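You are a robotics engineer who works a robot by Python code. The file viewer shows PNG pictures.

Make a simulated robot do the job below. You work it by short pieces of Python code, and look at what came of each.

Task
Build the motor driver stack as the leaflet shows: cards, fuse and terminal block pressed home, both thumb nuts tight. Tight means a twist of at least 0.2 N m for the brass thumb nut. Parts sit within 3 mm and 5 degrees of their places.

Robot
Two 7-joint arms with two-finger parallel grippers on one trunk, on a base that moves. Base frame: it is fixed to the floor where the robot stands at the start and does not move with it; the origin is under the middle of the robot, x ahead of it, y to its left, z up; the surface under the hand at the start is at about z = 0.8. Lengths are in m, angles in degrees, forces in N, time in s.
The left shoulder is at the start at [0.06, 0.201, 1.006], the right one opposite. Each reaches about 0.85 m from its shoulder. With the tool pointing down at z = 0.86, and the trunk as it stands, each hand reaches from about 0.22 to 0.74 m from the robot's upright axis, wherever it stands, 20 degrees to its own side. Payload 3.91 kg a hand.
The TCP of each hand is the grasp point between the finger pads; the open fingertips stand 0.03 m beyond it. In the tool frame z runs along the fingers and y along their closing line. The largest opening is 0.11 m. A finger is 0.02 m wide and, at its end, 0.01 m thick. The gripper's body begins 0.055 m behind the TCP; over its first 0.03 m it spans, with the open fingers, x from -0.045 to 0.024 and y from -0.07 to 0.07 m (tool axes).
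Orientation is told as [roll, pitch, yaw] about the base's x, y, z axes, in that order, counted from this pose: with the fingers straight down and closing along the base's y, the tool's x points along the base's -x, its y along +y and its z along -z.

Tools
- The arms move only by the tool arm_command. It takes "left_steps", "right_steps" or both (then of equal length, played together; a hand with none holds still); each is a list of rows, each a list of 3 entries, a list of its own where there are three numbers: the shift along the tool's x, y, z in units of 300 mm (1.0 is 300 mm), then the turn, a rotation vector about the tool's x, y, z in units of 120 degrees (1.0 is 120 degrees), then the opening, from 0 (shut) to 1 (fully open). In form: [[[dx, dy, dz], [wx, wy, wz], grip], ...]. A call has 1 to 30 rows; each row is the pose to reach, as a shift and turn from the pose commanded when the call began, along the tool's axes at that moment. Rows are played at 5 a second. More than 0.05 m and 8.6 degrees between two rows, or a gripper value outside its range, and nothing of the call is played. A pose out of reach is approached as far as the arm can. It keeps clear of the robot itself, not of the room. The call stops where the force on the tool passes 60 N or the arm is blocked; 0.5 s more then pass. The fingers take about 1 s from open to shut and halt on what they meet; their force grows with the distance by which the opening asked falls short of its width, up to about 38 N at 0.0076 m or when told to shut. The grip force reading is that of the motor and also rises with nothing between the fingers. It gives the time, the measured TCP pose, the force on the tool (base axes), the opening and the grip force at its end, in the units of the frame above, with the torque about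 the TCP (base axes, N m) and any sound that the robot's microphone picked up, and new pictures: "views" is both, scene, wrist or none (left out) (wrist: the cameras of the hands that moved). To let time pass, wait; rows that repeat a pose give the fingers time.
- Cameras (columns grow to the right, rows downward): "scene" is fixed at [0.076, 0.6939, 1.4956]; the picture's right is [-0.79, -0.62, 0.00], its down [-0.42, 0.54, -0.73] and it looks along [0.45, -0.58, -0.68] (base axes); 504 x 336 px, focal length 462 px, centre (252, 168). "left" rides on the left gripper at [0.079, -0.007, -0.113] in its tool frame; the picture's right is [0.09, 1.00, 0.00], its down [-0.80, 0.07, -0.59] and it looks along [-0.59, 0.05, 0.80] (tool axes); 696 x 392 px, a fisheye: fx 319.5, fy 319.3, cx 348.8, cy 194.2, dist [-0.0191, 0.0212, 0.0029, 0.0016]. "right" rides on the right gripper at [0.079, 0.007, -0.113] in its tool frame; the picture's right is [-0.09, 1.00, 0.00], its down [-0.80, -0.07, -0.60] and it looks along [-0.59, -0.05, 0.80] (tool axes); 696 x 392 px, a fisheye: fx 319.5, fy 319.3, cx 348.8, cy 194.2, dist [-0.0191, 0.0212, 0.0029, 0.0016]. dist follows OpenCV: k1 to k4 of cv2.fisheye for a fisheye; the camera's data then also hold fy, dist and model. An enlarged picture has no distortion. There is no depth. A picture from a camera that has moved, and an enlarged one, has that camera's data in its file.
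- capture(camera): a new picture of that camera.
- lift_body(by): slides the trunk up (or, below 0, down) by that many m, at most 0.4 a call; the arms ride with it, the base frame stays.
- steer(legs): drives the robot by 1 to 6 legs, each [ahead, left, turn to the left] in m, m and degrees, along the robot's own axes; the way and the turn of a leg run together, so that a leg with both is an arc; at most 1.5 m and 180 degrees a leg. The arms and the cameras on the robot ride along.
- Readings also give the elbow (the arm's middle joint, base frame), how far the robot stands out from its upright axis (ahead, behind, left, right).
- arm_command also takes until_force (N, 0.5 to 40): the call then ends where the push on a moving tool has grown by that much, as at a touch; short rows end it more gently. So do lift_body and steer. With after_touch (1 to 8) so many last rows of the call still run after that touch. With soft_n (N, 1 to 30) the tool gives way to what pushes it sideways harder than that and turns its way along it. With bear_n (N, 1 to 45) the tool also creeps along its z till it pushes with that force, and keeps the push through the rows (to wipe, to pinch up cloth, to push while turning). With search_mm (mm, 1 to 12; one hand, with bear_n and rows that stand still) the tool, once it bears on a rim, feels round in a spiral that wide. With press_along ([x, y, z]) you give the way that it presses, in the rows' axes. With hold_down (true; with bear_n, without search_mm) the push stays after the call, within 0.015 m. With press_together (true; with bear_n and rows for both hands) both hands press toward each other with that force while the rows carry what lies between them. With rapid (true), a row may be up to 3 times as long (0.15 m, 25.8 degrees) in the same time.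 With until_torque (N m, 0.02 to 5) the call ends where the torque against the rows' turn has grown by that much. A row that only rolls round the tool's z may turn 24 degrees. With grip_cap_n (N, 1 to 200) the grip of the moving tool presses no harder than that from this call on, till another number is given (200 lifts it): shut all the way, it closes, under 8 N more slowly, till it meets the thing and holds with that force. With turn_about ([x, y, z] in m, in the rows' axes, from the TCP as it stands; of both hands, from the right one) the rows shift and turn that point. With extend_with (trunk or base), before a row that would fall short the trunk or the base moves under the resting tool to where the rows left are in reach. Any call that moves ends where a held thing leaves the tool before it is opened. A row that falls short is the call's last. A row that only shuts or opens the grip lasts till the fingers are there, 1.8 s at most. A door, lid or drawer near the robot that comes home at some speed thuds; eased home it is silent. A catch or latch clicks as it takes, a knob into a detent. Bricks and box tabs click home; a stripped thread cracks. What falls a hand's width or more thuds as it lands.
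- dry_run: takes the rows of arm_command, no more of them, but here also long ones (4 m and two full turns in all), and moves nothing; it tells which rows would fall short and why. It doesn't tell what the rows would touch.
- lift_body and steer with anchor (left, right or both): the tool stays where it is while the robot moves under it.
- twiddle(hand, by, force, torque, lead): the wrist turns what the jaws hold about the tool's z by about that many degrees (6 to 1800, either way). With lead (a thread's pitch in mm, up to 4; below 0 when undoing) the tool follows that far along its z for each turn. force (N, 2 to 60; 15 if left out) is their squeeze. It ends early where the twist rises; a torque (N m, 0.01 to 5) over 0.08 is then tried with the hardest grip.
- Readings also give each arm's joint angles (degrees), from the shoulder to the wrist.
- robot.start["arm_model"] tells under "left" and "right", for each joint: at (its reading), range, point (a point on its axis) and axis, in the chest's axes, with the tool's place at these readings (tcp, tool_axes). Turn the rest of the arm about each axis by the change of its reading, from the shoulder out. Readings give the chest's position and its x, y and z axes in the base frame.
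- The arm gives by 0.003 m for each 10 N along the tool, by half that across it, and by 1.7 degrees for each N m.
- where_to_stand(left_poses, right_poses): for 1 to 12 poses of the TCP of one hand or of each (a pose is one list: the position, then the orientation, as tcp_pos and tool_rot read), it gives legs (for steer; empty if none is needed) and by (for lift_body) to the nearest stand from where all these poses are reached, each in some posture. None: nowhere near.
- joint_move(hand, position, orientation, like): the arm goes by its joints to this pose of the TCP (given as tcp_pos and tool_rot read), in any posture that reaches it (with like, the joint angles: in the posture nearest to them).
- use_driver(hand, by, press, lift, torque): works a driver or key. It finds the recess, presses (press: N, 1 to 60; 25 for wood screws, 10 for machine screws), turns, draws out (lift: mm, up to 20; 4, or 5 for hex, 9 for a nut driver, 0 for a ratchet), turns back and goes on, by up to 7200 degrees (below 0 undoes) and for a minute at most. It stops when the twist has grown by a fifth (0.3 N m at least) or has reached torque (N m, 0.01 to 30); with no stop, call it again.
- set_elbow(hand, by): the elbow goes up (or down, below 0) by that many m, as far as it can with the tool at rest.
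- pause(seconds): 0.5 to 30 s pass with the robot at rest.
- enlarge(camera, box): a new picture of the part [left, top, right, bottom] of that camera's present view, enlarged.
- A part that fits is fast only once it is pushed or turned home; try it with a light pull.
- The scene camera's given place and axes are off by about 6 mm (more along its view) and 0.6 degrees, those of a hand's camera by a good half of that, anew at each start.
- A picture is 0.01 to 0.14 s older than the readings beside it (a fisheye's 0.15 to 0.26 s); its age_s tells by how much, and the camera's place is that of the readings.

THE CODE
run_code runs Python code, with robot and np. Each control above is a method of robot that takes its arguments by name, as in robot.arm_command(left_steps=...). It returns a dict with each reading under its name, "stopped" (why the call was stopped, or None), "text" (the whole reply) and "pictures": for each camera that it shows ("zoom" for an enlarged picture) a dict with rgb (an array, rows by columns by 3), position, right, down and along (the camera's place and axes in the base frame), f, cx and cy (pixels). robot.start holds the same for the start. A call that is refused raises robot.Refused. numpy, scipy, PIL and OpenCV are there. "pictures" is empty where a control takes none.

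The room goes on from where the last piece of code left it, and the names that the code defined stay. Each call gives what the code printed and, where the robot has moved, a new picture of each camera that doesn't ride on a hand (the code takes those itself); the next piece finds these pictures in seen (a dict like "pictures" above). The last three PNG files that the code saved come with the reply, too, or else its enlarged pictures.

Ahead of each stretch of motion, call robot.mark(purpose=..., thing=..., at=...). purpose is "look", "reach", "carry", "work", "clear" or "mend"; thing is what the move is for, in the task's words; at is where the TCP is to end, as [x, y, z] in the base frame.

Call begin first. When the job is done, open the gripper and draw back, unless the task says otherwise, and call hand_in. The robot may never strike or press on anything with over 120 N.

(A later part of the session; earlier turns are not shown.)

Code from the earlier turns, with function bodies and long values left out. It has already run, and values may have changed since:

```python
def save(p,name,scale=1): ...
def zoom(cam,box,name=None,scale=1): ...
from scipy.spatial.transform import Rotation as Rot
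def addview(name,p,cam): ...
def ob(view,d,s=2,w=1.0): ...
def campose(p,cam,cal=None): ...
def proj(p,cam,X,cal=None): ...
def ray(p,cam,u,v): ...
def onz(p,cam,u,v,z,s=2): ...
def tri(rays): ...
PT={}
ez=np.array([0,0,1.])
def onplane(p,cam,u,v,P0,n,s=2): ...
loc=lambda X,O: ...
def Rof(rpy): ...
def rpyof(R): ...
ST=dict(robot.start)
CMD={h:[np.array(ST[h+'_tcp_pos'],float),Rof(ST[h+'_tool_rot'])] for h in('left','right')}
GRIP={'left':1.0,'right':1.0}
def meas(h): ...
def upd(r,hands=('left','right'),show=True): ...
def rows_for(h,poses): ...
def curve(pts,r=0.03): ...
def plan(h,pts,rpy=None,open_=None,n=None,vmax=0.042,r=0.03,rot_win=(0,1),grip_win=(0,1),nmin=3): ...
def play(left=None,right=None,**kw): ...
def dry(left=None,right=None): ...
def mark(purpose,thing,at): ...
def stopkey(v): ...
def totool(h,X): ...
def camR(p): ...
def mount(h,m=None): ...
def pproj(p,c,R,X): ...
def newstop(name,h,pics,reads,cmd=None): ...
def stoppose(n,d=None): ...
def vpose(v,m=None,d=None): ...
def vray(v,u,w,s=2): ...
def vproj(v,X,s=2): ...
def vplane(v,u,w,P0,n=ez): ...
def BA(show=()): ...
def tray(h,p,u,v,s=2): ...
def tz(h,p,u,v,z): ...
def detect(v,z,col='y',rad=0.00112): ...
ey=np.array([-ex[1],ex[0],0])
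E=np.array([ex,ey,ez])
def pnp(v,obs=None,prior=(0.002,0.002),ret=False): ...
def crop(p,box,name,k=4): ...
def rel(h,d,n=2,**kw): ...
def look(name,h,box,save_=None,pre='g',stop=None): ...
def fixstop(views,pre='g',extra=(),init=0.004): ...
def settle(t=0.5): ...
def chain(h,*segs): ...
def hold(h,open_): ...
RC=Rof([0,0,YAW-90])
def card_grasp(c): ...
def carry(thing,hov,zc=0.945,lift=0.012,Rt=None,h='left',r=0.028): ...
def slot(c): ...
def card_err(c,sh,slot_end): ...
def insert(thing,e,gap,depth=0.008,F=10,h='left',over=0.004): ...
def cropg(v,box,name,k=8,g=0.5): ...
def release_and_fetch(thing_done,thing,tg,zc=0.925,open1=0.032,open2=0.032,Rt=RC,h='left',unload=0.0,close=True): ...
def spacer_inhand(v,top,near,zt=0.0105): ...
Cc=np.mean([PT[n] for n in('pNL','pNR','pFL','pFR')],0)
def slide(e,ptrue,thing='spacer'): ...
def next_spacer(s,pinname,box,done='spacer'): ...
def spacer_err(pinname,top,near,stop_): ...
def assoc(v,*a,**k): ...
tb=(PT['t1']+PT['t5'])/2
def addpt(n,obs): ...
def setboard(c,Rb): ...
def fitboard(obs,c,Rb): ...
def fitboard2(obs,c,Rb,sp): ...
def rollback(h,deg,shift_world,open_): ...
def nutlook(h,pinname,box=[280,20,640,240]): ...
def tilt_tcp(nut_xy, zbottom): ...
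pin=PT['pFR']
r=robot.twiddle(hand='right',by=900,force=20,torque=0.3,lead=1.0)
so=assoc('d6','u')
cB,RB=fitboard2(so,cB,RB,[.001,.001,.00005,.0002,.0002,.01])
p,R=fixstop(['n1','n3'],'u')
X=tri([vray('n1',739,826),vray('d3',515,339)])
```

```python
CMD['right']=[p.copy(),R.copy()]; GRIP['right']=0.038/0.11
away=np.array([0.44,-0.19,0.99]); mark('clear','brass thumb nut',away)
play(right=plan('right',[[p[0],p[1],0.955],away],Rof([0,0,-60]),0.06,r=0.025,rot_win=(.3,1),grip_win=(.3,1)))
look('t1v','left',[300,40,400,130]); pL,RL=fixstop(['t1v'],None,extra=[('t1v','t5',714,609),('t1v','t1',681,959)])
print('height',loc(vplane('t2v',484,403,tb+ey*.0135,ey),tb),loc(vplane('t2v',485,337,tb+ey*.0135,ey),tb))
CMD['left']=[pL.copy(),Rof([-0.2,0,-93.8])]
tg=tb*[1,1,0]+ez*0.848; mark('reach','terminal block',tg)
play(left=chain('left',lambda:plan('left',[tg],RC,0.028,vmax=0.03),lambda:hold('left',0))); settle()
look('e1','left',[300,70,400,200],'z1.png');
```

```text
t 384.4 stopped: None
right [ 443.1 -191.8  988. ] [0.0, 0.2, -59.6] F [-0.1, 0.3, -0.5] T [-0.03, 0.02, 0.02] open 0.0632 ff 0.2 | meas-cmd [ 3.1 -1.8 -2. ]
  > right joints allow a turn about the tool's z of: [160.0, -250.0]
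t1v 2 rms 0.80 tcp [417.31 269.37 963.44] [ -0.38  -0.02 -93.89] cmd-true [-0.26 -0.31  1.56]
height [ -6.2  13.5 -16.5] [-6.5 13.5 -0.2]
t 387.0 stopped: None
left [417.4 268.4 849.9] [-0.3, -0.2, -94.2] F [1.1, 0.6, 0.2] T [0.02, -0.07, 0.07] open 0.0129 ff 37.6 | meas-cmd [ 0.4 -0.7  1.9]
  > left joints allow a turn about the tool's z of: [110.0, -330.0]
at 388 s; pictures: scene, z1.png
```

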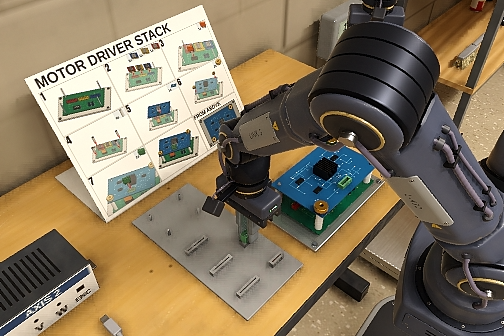

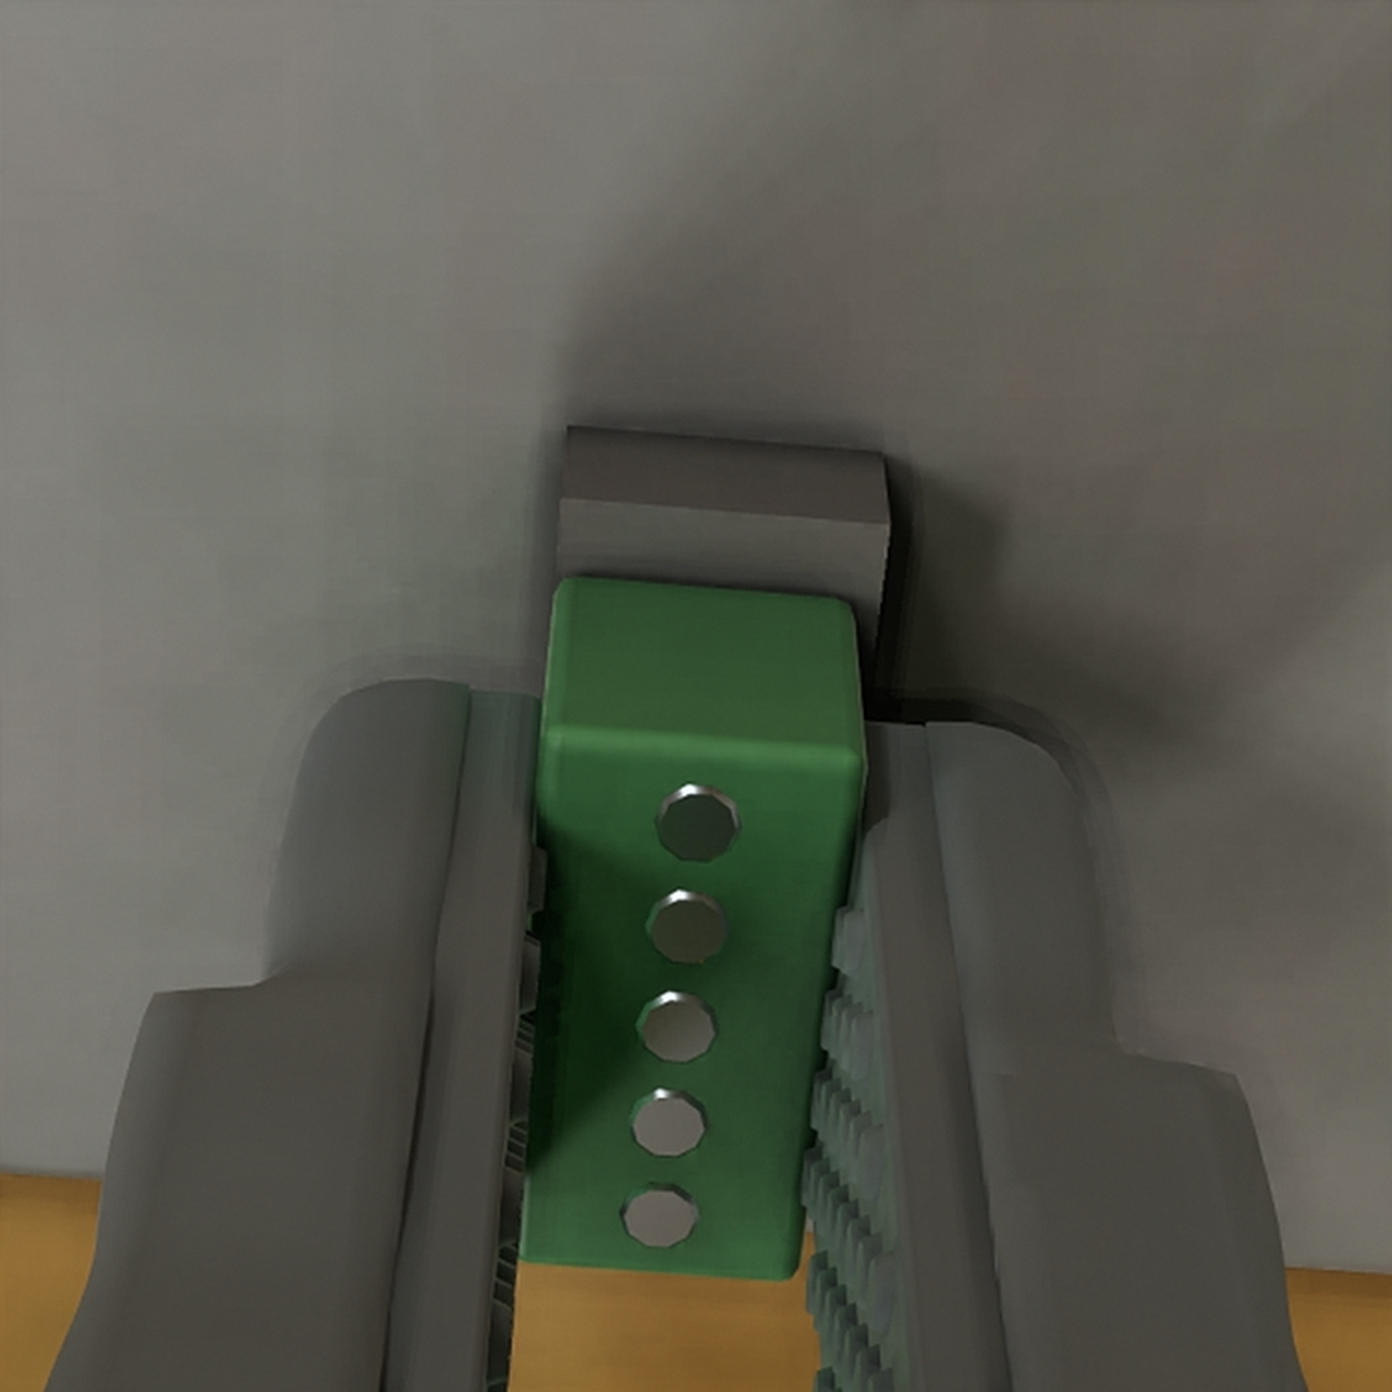

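```python
SK=cB+RB@np.array([-0.0429,0.00005,0.0095]); print(SK)
hov=SK+ez*0.047
carry('terminal block',hov,zc=0.962,r=0.026)
look('d1','left',[300,70,400,200],'z1.png'); look('d2','left',[260,20,600,240],stop='d1'); p,R=fixstop(['d1','d2'],'u')
look('d3','scene',[300,145,384,201],'z3.png');
```

```text
[0.3249633  0.08498384 0.87812207]
t 390.8 stopped: None
left [324.8  83.2 927.7] [-0.3, 0.0, -94.3] F [0.9, -0.3, -0.3] T [0.0, 0.03, 0.0] open 0.0129 ff 37.7 | meas-cmd [-0.2 -1.8  2.6]
  > left joints allow a turn about the tool's z of: [170.0, -300.0]
d1 30 rms 0.40 tcp [324.8   84.79 926.22] [ -0.2    0.04 -94.27] cmd-true [ 0.16  0.19 -1.1 ]
at 391 s; pictures: scene, z1.png, z3.png
```

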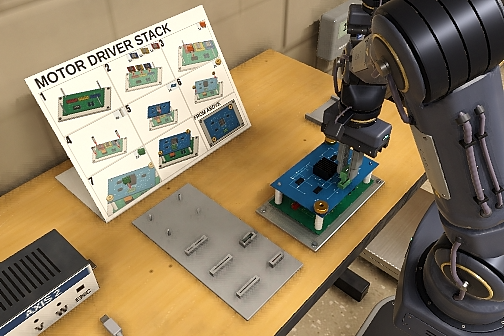

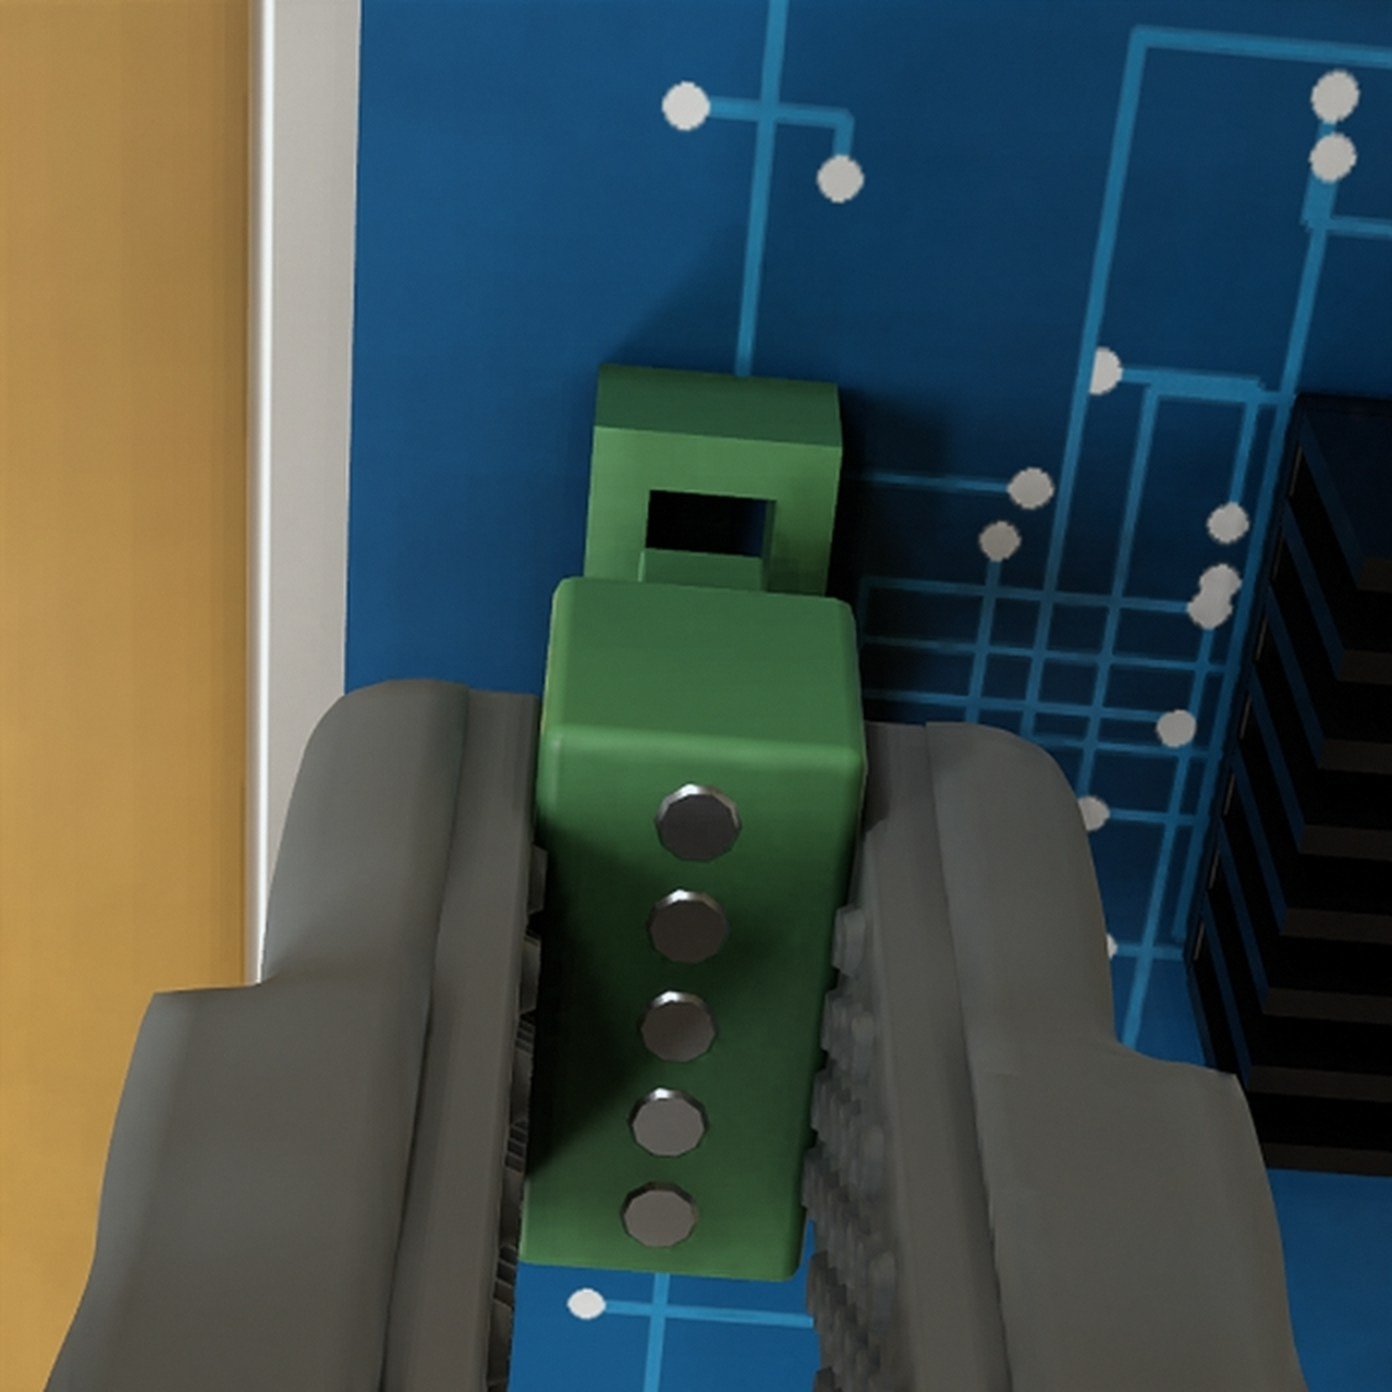

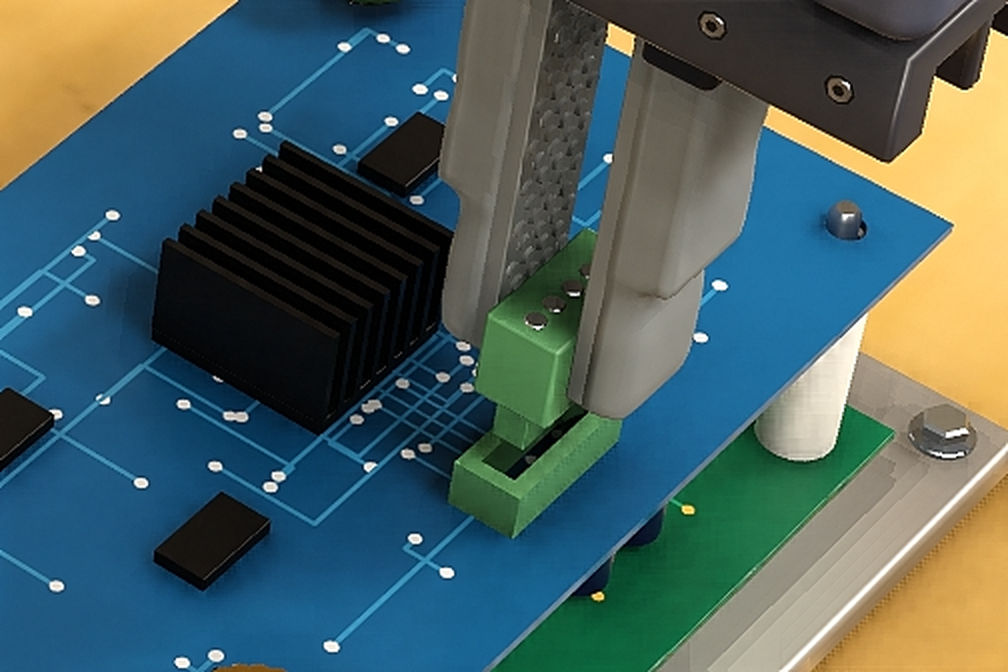

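```python
print('socket',[loc(vplane('d1',u,v,SK[2]),SK) for u,v in [(650,490),(777,500)]],[loc(vplane('d3',u,v,SK[2]),SK) for u,v in [(514,479),(482,459)]])
print('plug',loc(tri([vray('d1',644,548),vray('d3',523,451)]),SK),loc(tri([vray('d1',763,557),vray('d3',494,432)]),SK))
print('t5',loc(tri([vray('d1',698,825),vray('d3',536,320)]),SK))
for z in (0.0305,0.0315,0.0325):
    a,b=vplane('d1',698,825,SK[2]+z),vplane('d1',660,1217,SK[2]+z); print(z,loc(a,SK),loc(b,SK),np.linalg.norm(a-b))
for z in (5,6,7): print(z,[loc(vplane('d1',u,v,SK[2]+z/1000),SK) for u,v in [(644,548),(763,557)]])
cropg('d3',[440,290,640,540],'z1.png',8,.8)
```

```text
socket [array([-3. , 12.5,  0. ]), array([ 3.3, 12.5,  0. ])] [array([-3. , 12.7,  0. ]), array([ 3.3, 12.4,  0. ])]
plug [-3.2 11.8  5.6] [ 2.5 11.9  6.1]
t5 [-0.2 10.2 30.9]
0.0305 [-0.3  9.9 30.5] [ -0.3 -10.5  30.5] 0.020413663160155828
0.0315 [-0.3 10.4 31.5] [-0.3 -9.8 31.5] 0.020248688211832053
0.0325 [-0.3 10.9 32.5] [-0.4 -9.2 32.5] 0.020083713263508274
5 [array([-3.2, 11.5,  5. ]), array([ 2.7, 11.5,  5. ])]
6 [array([-3.2, 11.9,  6. ]), array([ 2.6, 12. ,  6. ])]
7 [array([-3.2, 12.3,  7. ]), array([ 2.6, 12.4,  7. ])]
at 391 s; pictures: z1.png
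```

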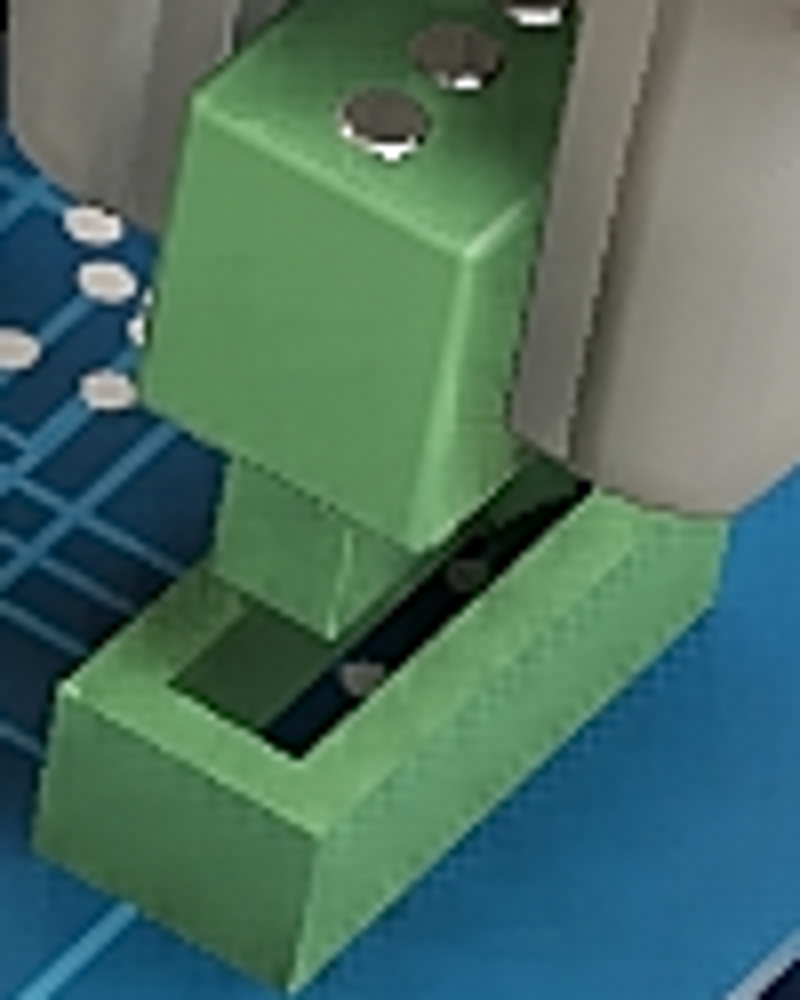

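```python
r=insert('terminal block',np.array([-0.00045,-0.00025,0]),0.0058,depth=0.008,F=22,over=0.0075)
settle(); print(ST['left_mean force'])
look('d1','left',[300,70,400,200],'z1.png'); look('d2','left',[260,20,600,240],stop='d1'); p,R=fixstop(['d1','d2'],'u')
look('d3','scene',[300,145,384,201]); cropg('d3',[420,310,660,560],'z2.png',7,.8)
```

```text
t 393.7 stopped: None
left [324.3  85.4 912.3] [-0.1, -0.1, -94.2] F [0.4, 2.7, 16.8] T [0.0, 0.05, 0.01] open 0.0129 ff 37.7 | meas-cmd [-1.1  0.2  7. ]
  > left joints allow a turn about the tool's z of: [170.0, -300.0]
  > heard: snap
[-1.05, 2.18, 16.45]
d1 31 rms 0.49 tcp [325.23  84.98 912.16] [ -0.1   -0.06 -94.26] cmd-true [ 0.2   0.22 -6.84]
at 394 s; pictures: scene, z1.png, z2.png
```

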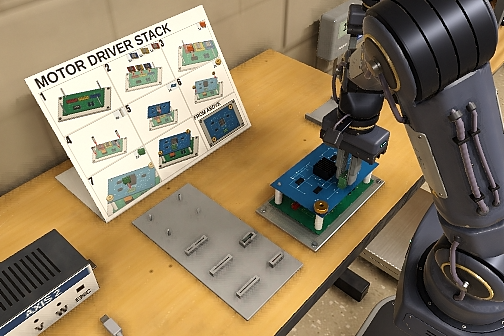

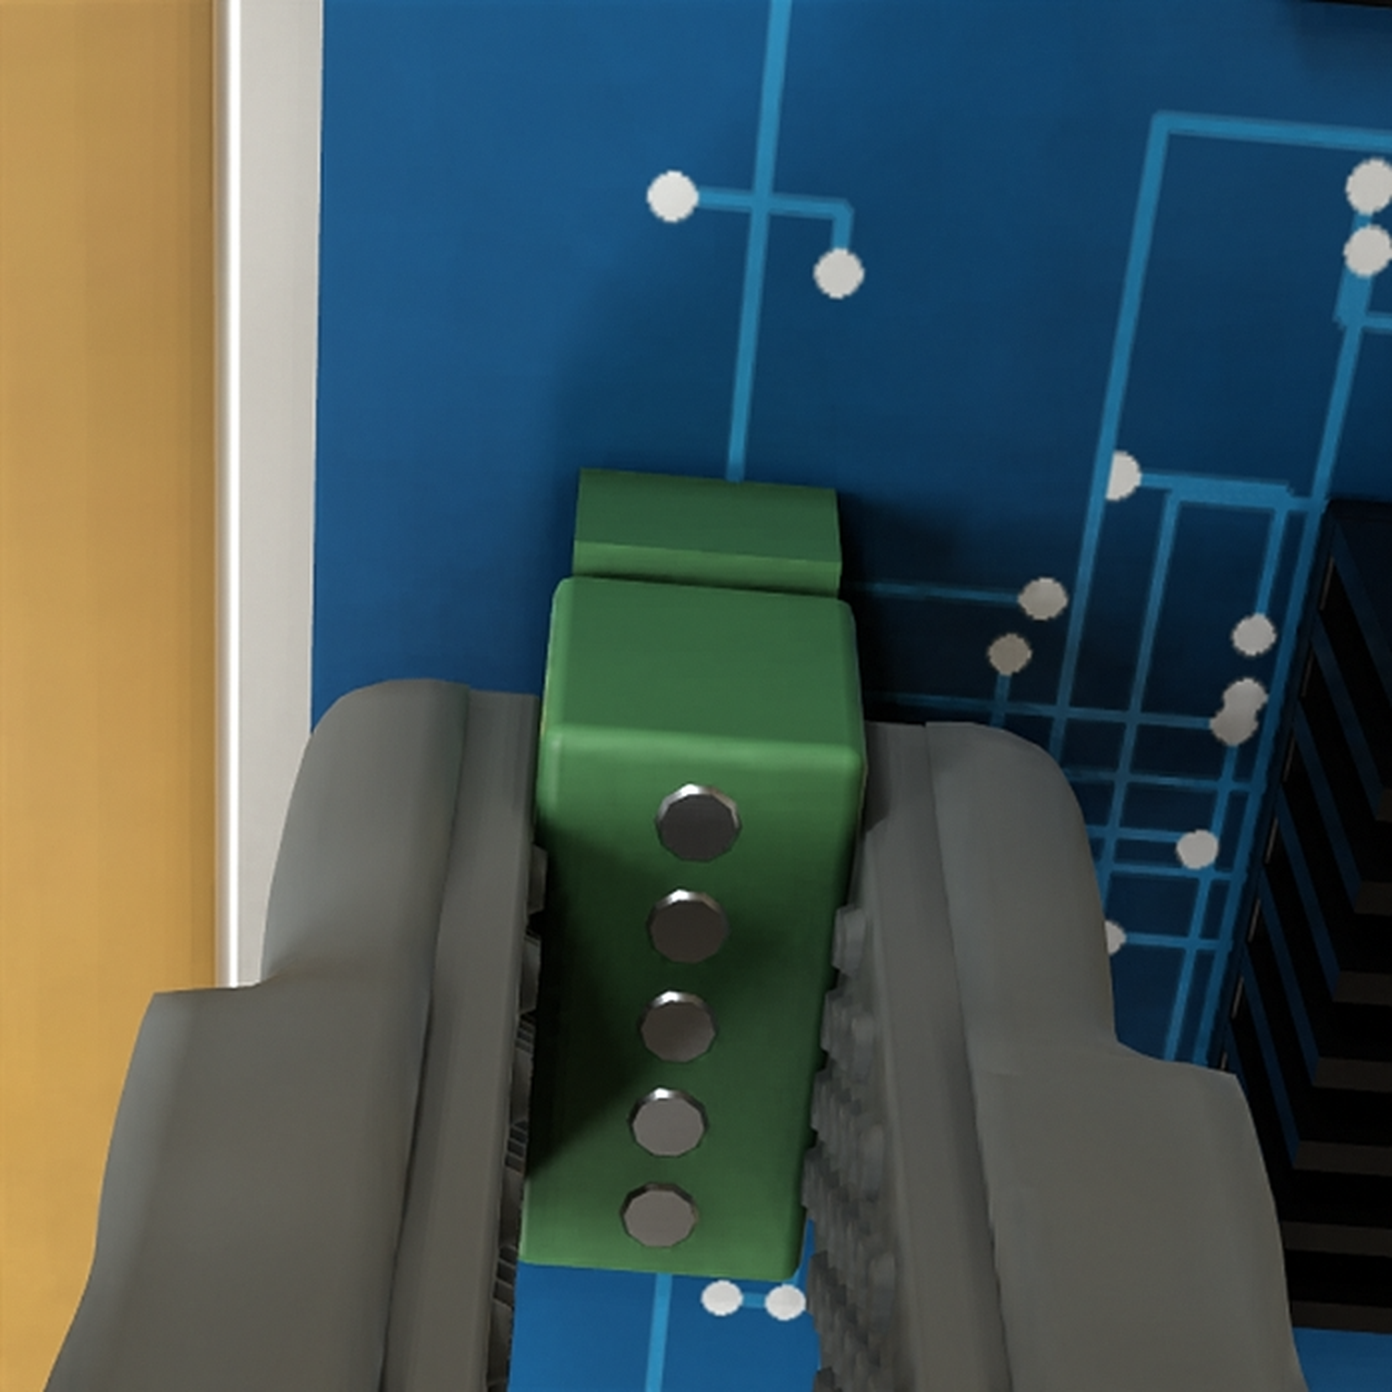

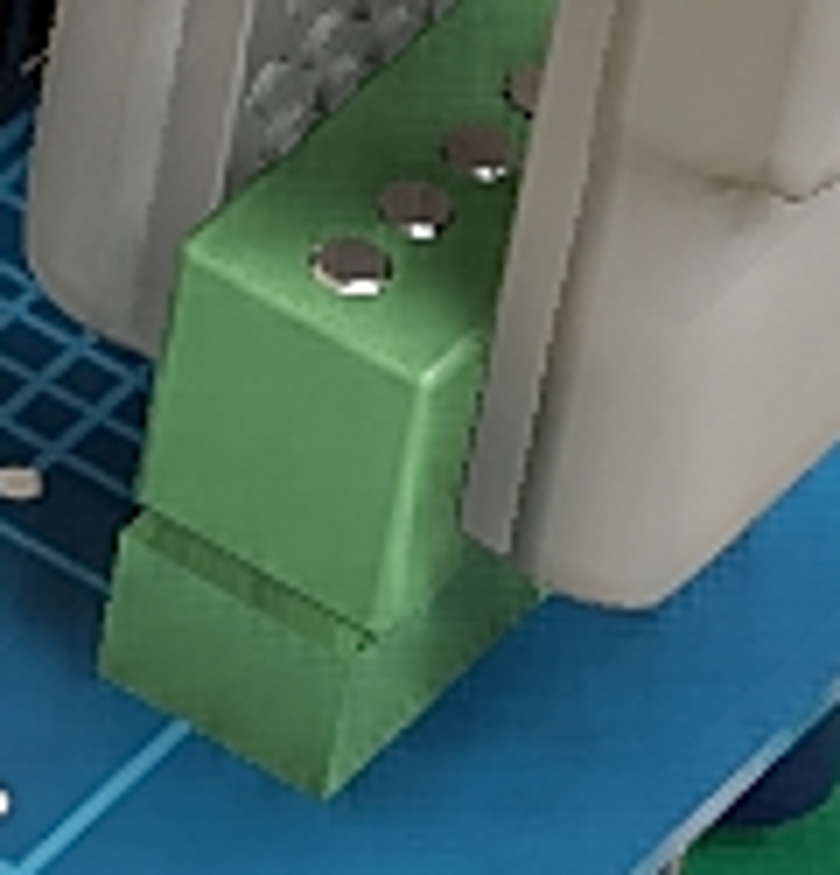

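```python
print(CMD['left'][0], GRIP)
look('pre','scene',[255,130,395,255],'z1.png')
```

```text
[0.32543015 0.08520076 0.90532207] {'left': 0.0, 'right': 0.5454545454545454}
at 394 s; pictures: z1.png
```

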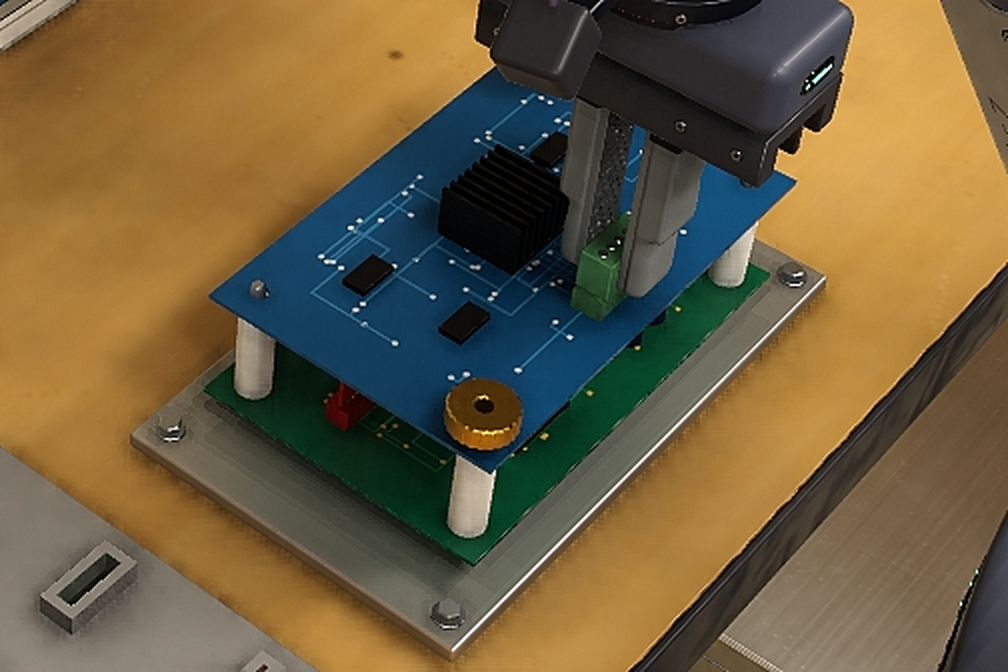

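```python
p,R=CMD['left']; q=p+ez*0.0055; end=np.array([0.40,0.28,1.02]); mark('clear','terminal block',end)
r=play(left=[(q,R,0.0),(q,R,0.024/0.11)])
print(r['left_opening'] if 'left_opening' in r else [k for k in r])
op=r.get('left_opening',0.024)
if op>0.019:
    r=play(left=plan('left',[[q[0],q[1],0.995],end],None,0.07,r=0.03,grip_win=(.4,1)))
    print(r['text'])
look('fin','scene',[255,130,395,255],'z1.png')
```

```text
t 395.3 stopped: None
left [325.7  84.6 913.7] [-0.3, -0.1, -94.2] F [0.5, 0.2, 0.3] T [0.01, 0.03, 0.01] open 0.0237 ff 0.0 | meas-cmd [ 0.3 -0.6  2.9]
  > left joints allow a turn about the tool's z of: [170.0, -300.0]
0.0237
t 398.4 stopped: None
left [ 399.7  280.7 1021.7] [-0.4, 0.0, -94.1] F [0.5, 0.5, -0.6] T [0.0, -0.03, -0.01] open 0.0703 ff 0.1 | meas-cmd [-0.3  0.7  1.7]
  > left joints allow a turn about the tool's z of: [90.0, -260.0]
t: 398.4
left_tcp_pos: [0.3997, 0.2807, 1.0217]
left_tool_rot: [-0.4, 0.0, -94.1]
left_contact_force: [0.5, 0.5, -0.6]
left_wrist_torque: [0.0, -0.03, -0.01]
left_opening: 0.0703
left_finger_force: 0.1
left_joint angles: [15.8, 7.8, 18.1, 101.2, -23.5, 73.8, -84.8]
left_elbow: [0.1037, 0.327, 1.3158]
right_tcp_pos: [0.4416, -0.1911, 0.9884]
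right_tool_rot: [0.1, 0.2, -59.8]
right_contact_force: [1.0, -0.2, 0.0]
right_wrist_torque: [0.0, 0.02, -0.01]
right_opening: 0.0603
right_finger_force: 0.1
right_joint angles: [-42.4, 23.6, -41.0, 98.5, -5.1, 64.5, 65.6]
right_elbow: [0.1608, -0.2216, 1.3302]
left joints allow a turn about the tool's z of: [90.0, -260.0]
trunk travel left (down, up): [-0.449, 0.141]
robot x, y, heading: [0.001, 0.0006, 0.2]
stands out: [0.503, 0.287, 0.395, 0.299]
chest position: [0.0021, 0.0003, 1.005]
chest axes: [[1.0, 0.0, -0.0015], [0.0, 1.0, -0.0004], [0.0015, 0.0004, 1.0]]
at 398 s; pictures: scene, z1.png
```

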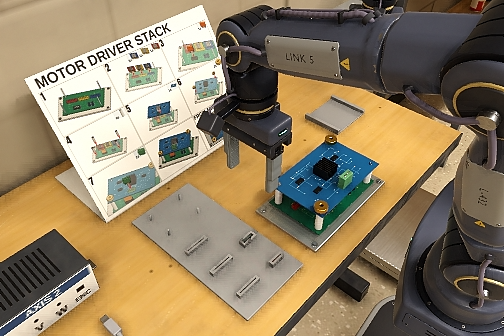

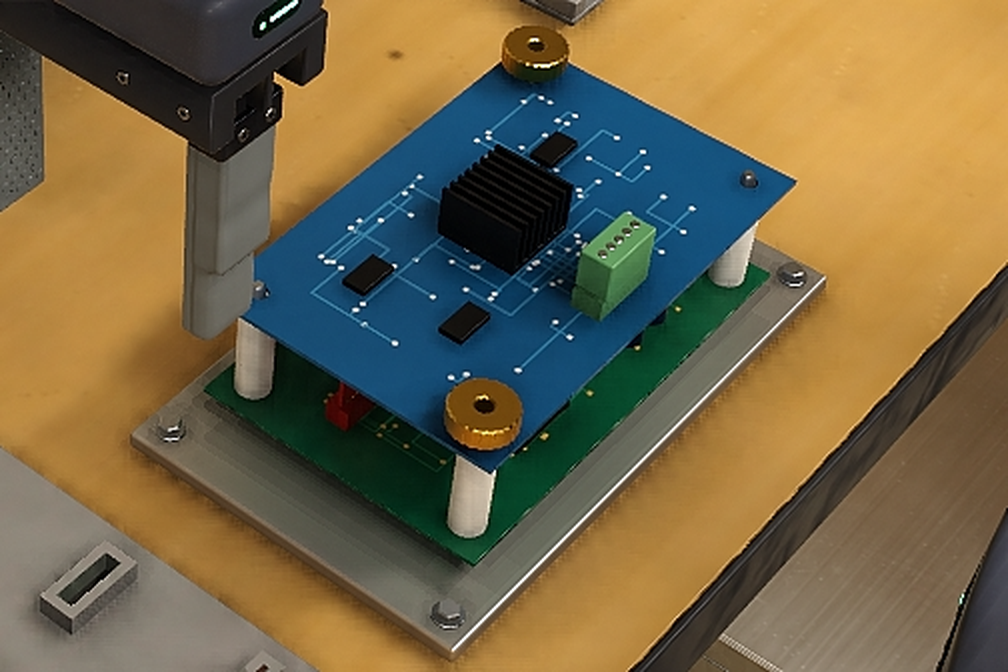

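```python
look('leafA','scene',[60,95,230,225],'z1.png')
look('blk','scene',[320,150,376,200],'z2.png')
from PIL import Image
c=robot.capture(camera='left'); Image.fromarray(c['pictures']['left']['rgb']).save('z3.png')
```

```text
at 398 s; pictures: z1.png, z2.png, z3.png
```

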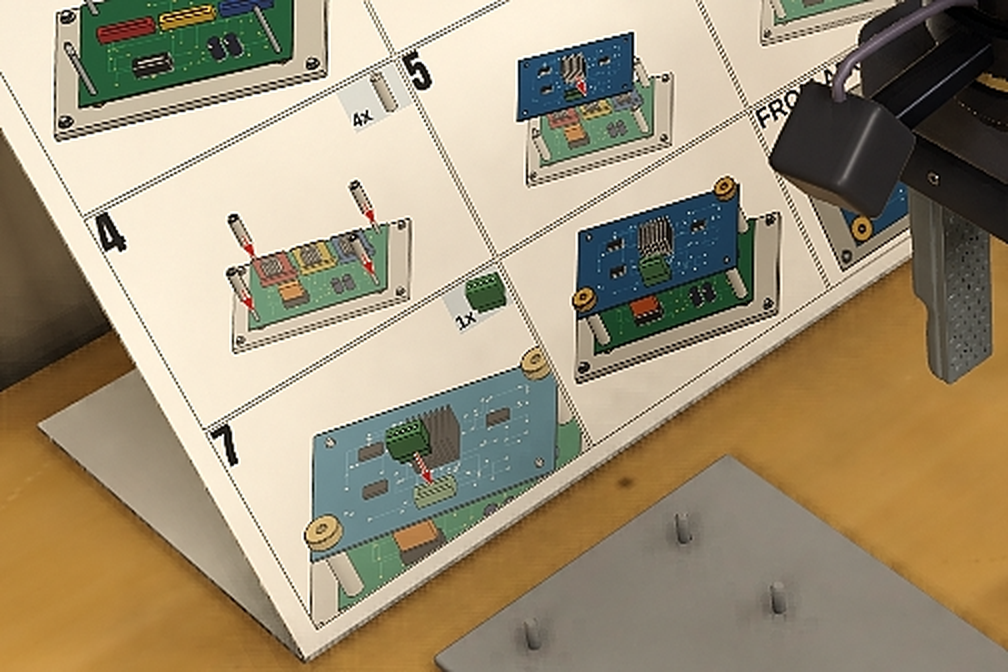

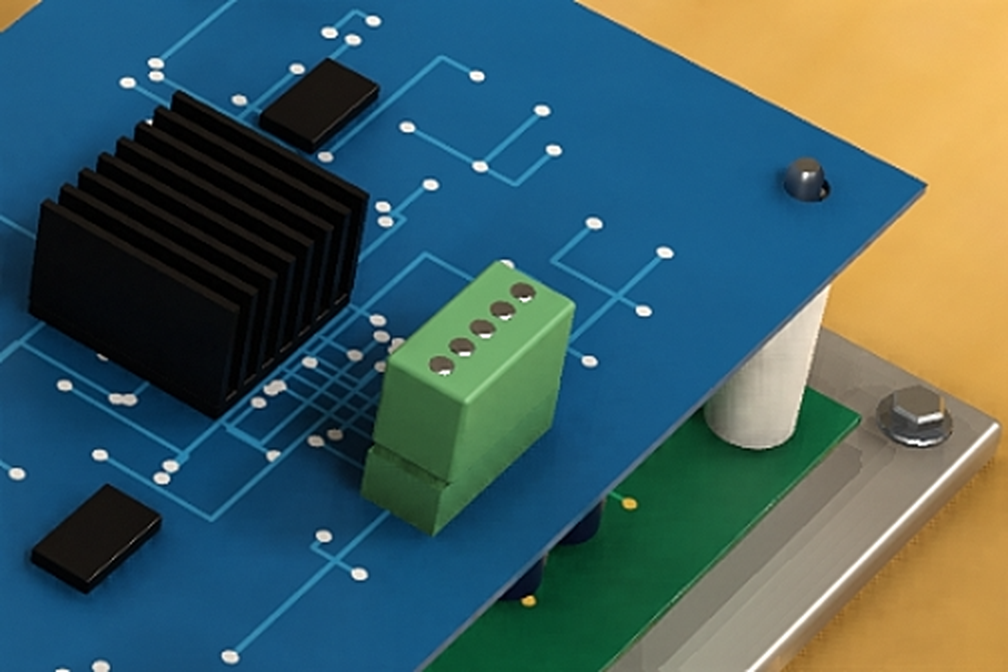

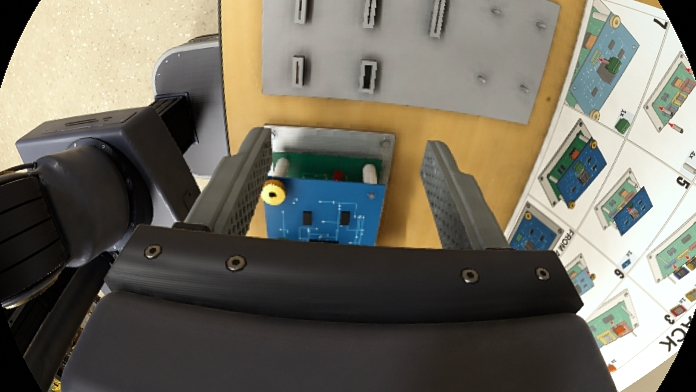

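```python
look('l7','scene',[112,166,150,200],'z1.png')
look('l8','scene',[152,125,196,168],'z2.png')
look('l7b','left',[570,40,660,145],'z3.png')
```

```text
at 398 s; pictures: z1.png, z2.png, z3.png
```

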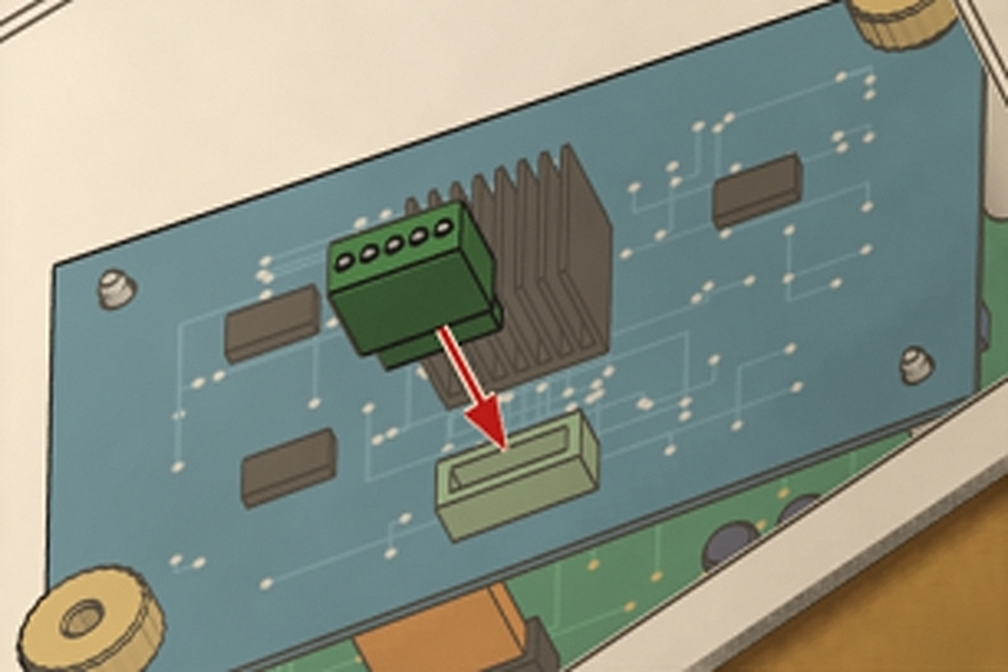

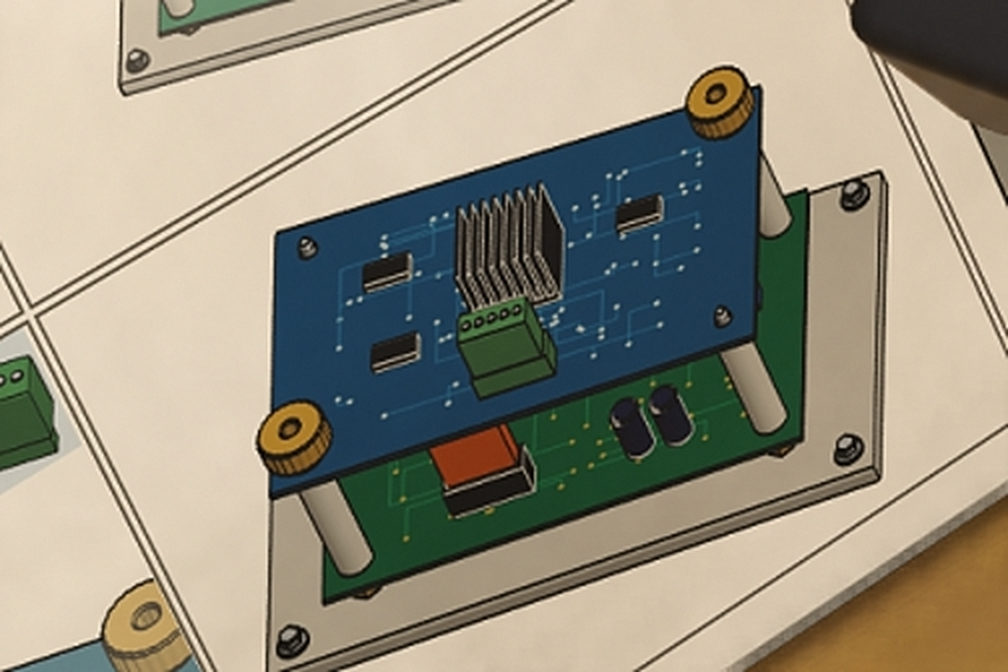

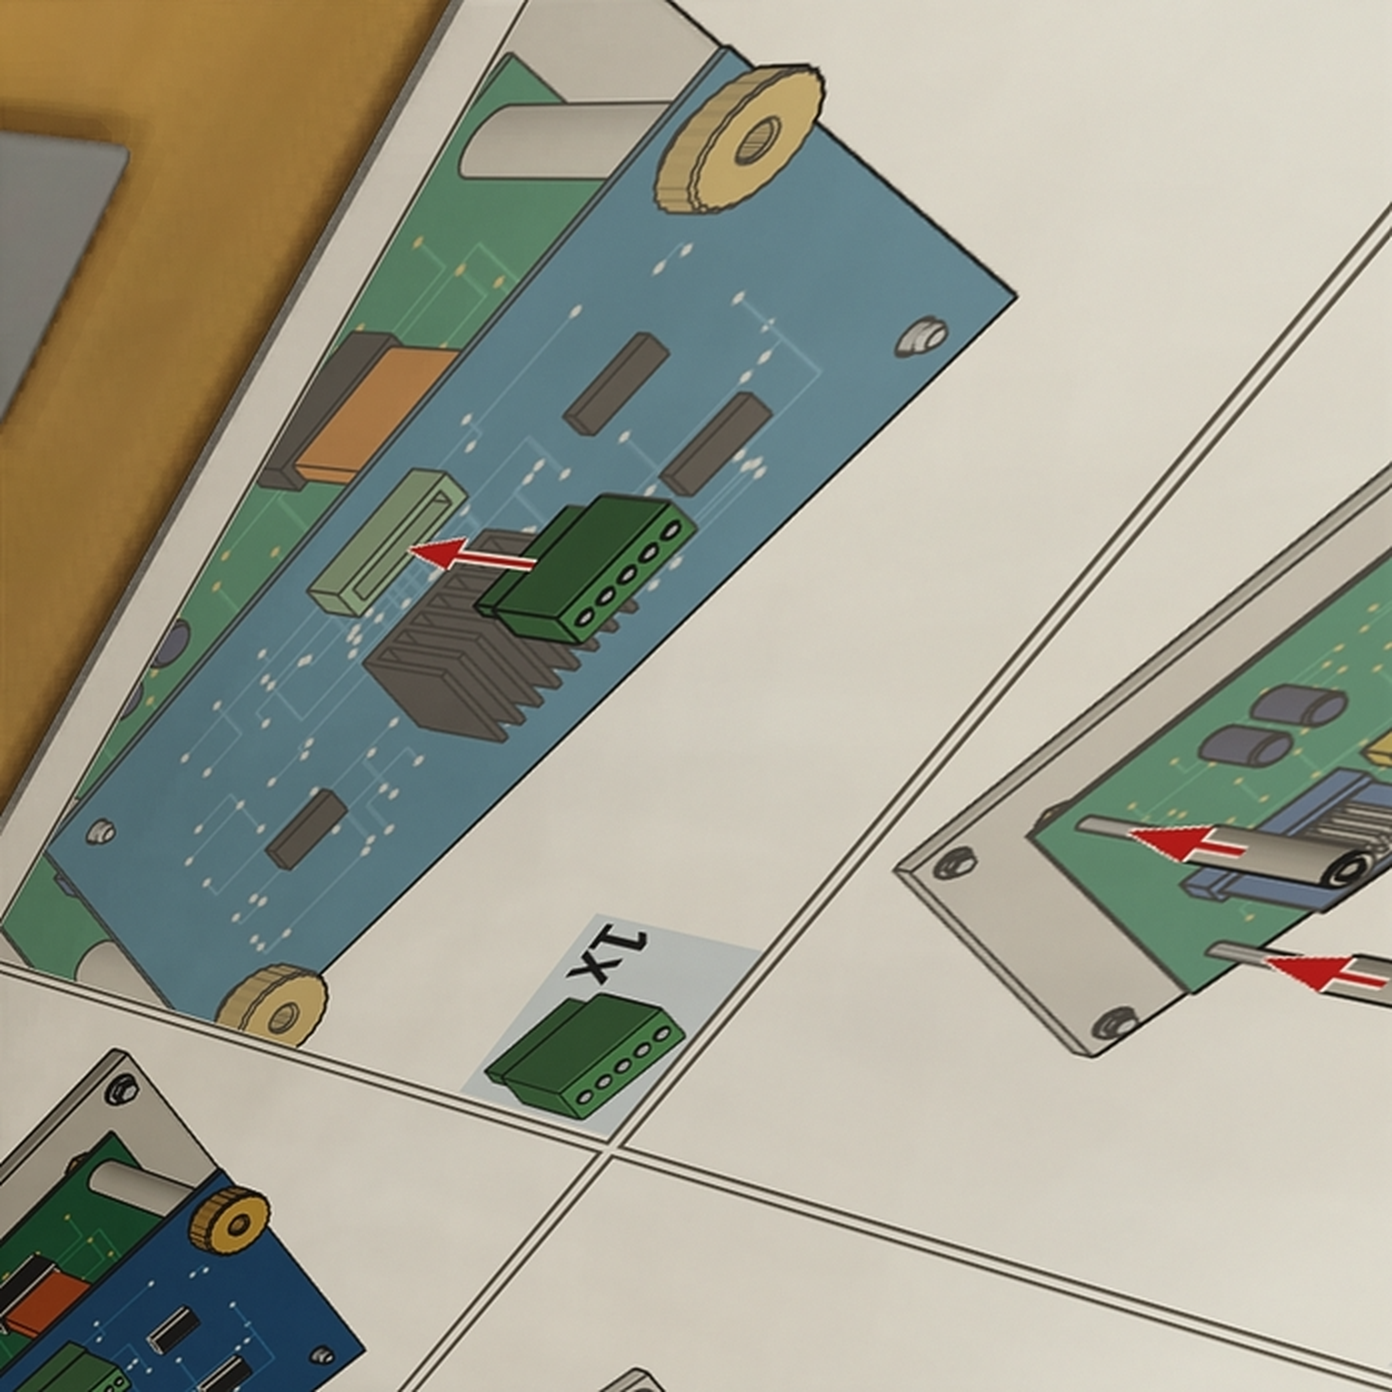

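Request:
hand_in()

```text
Handed in.
```

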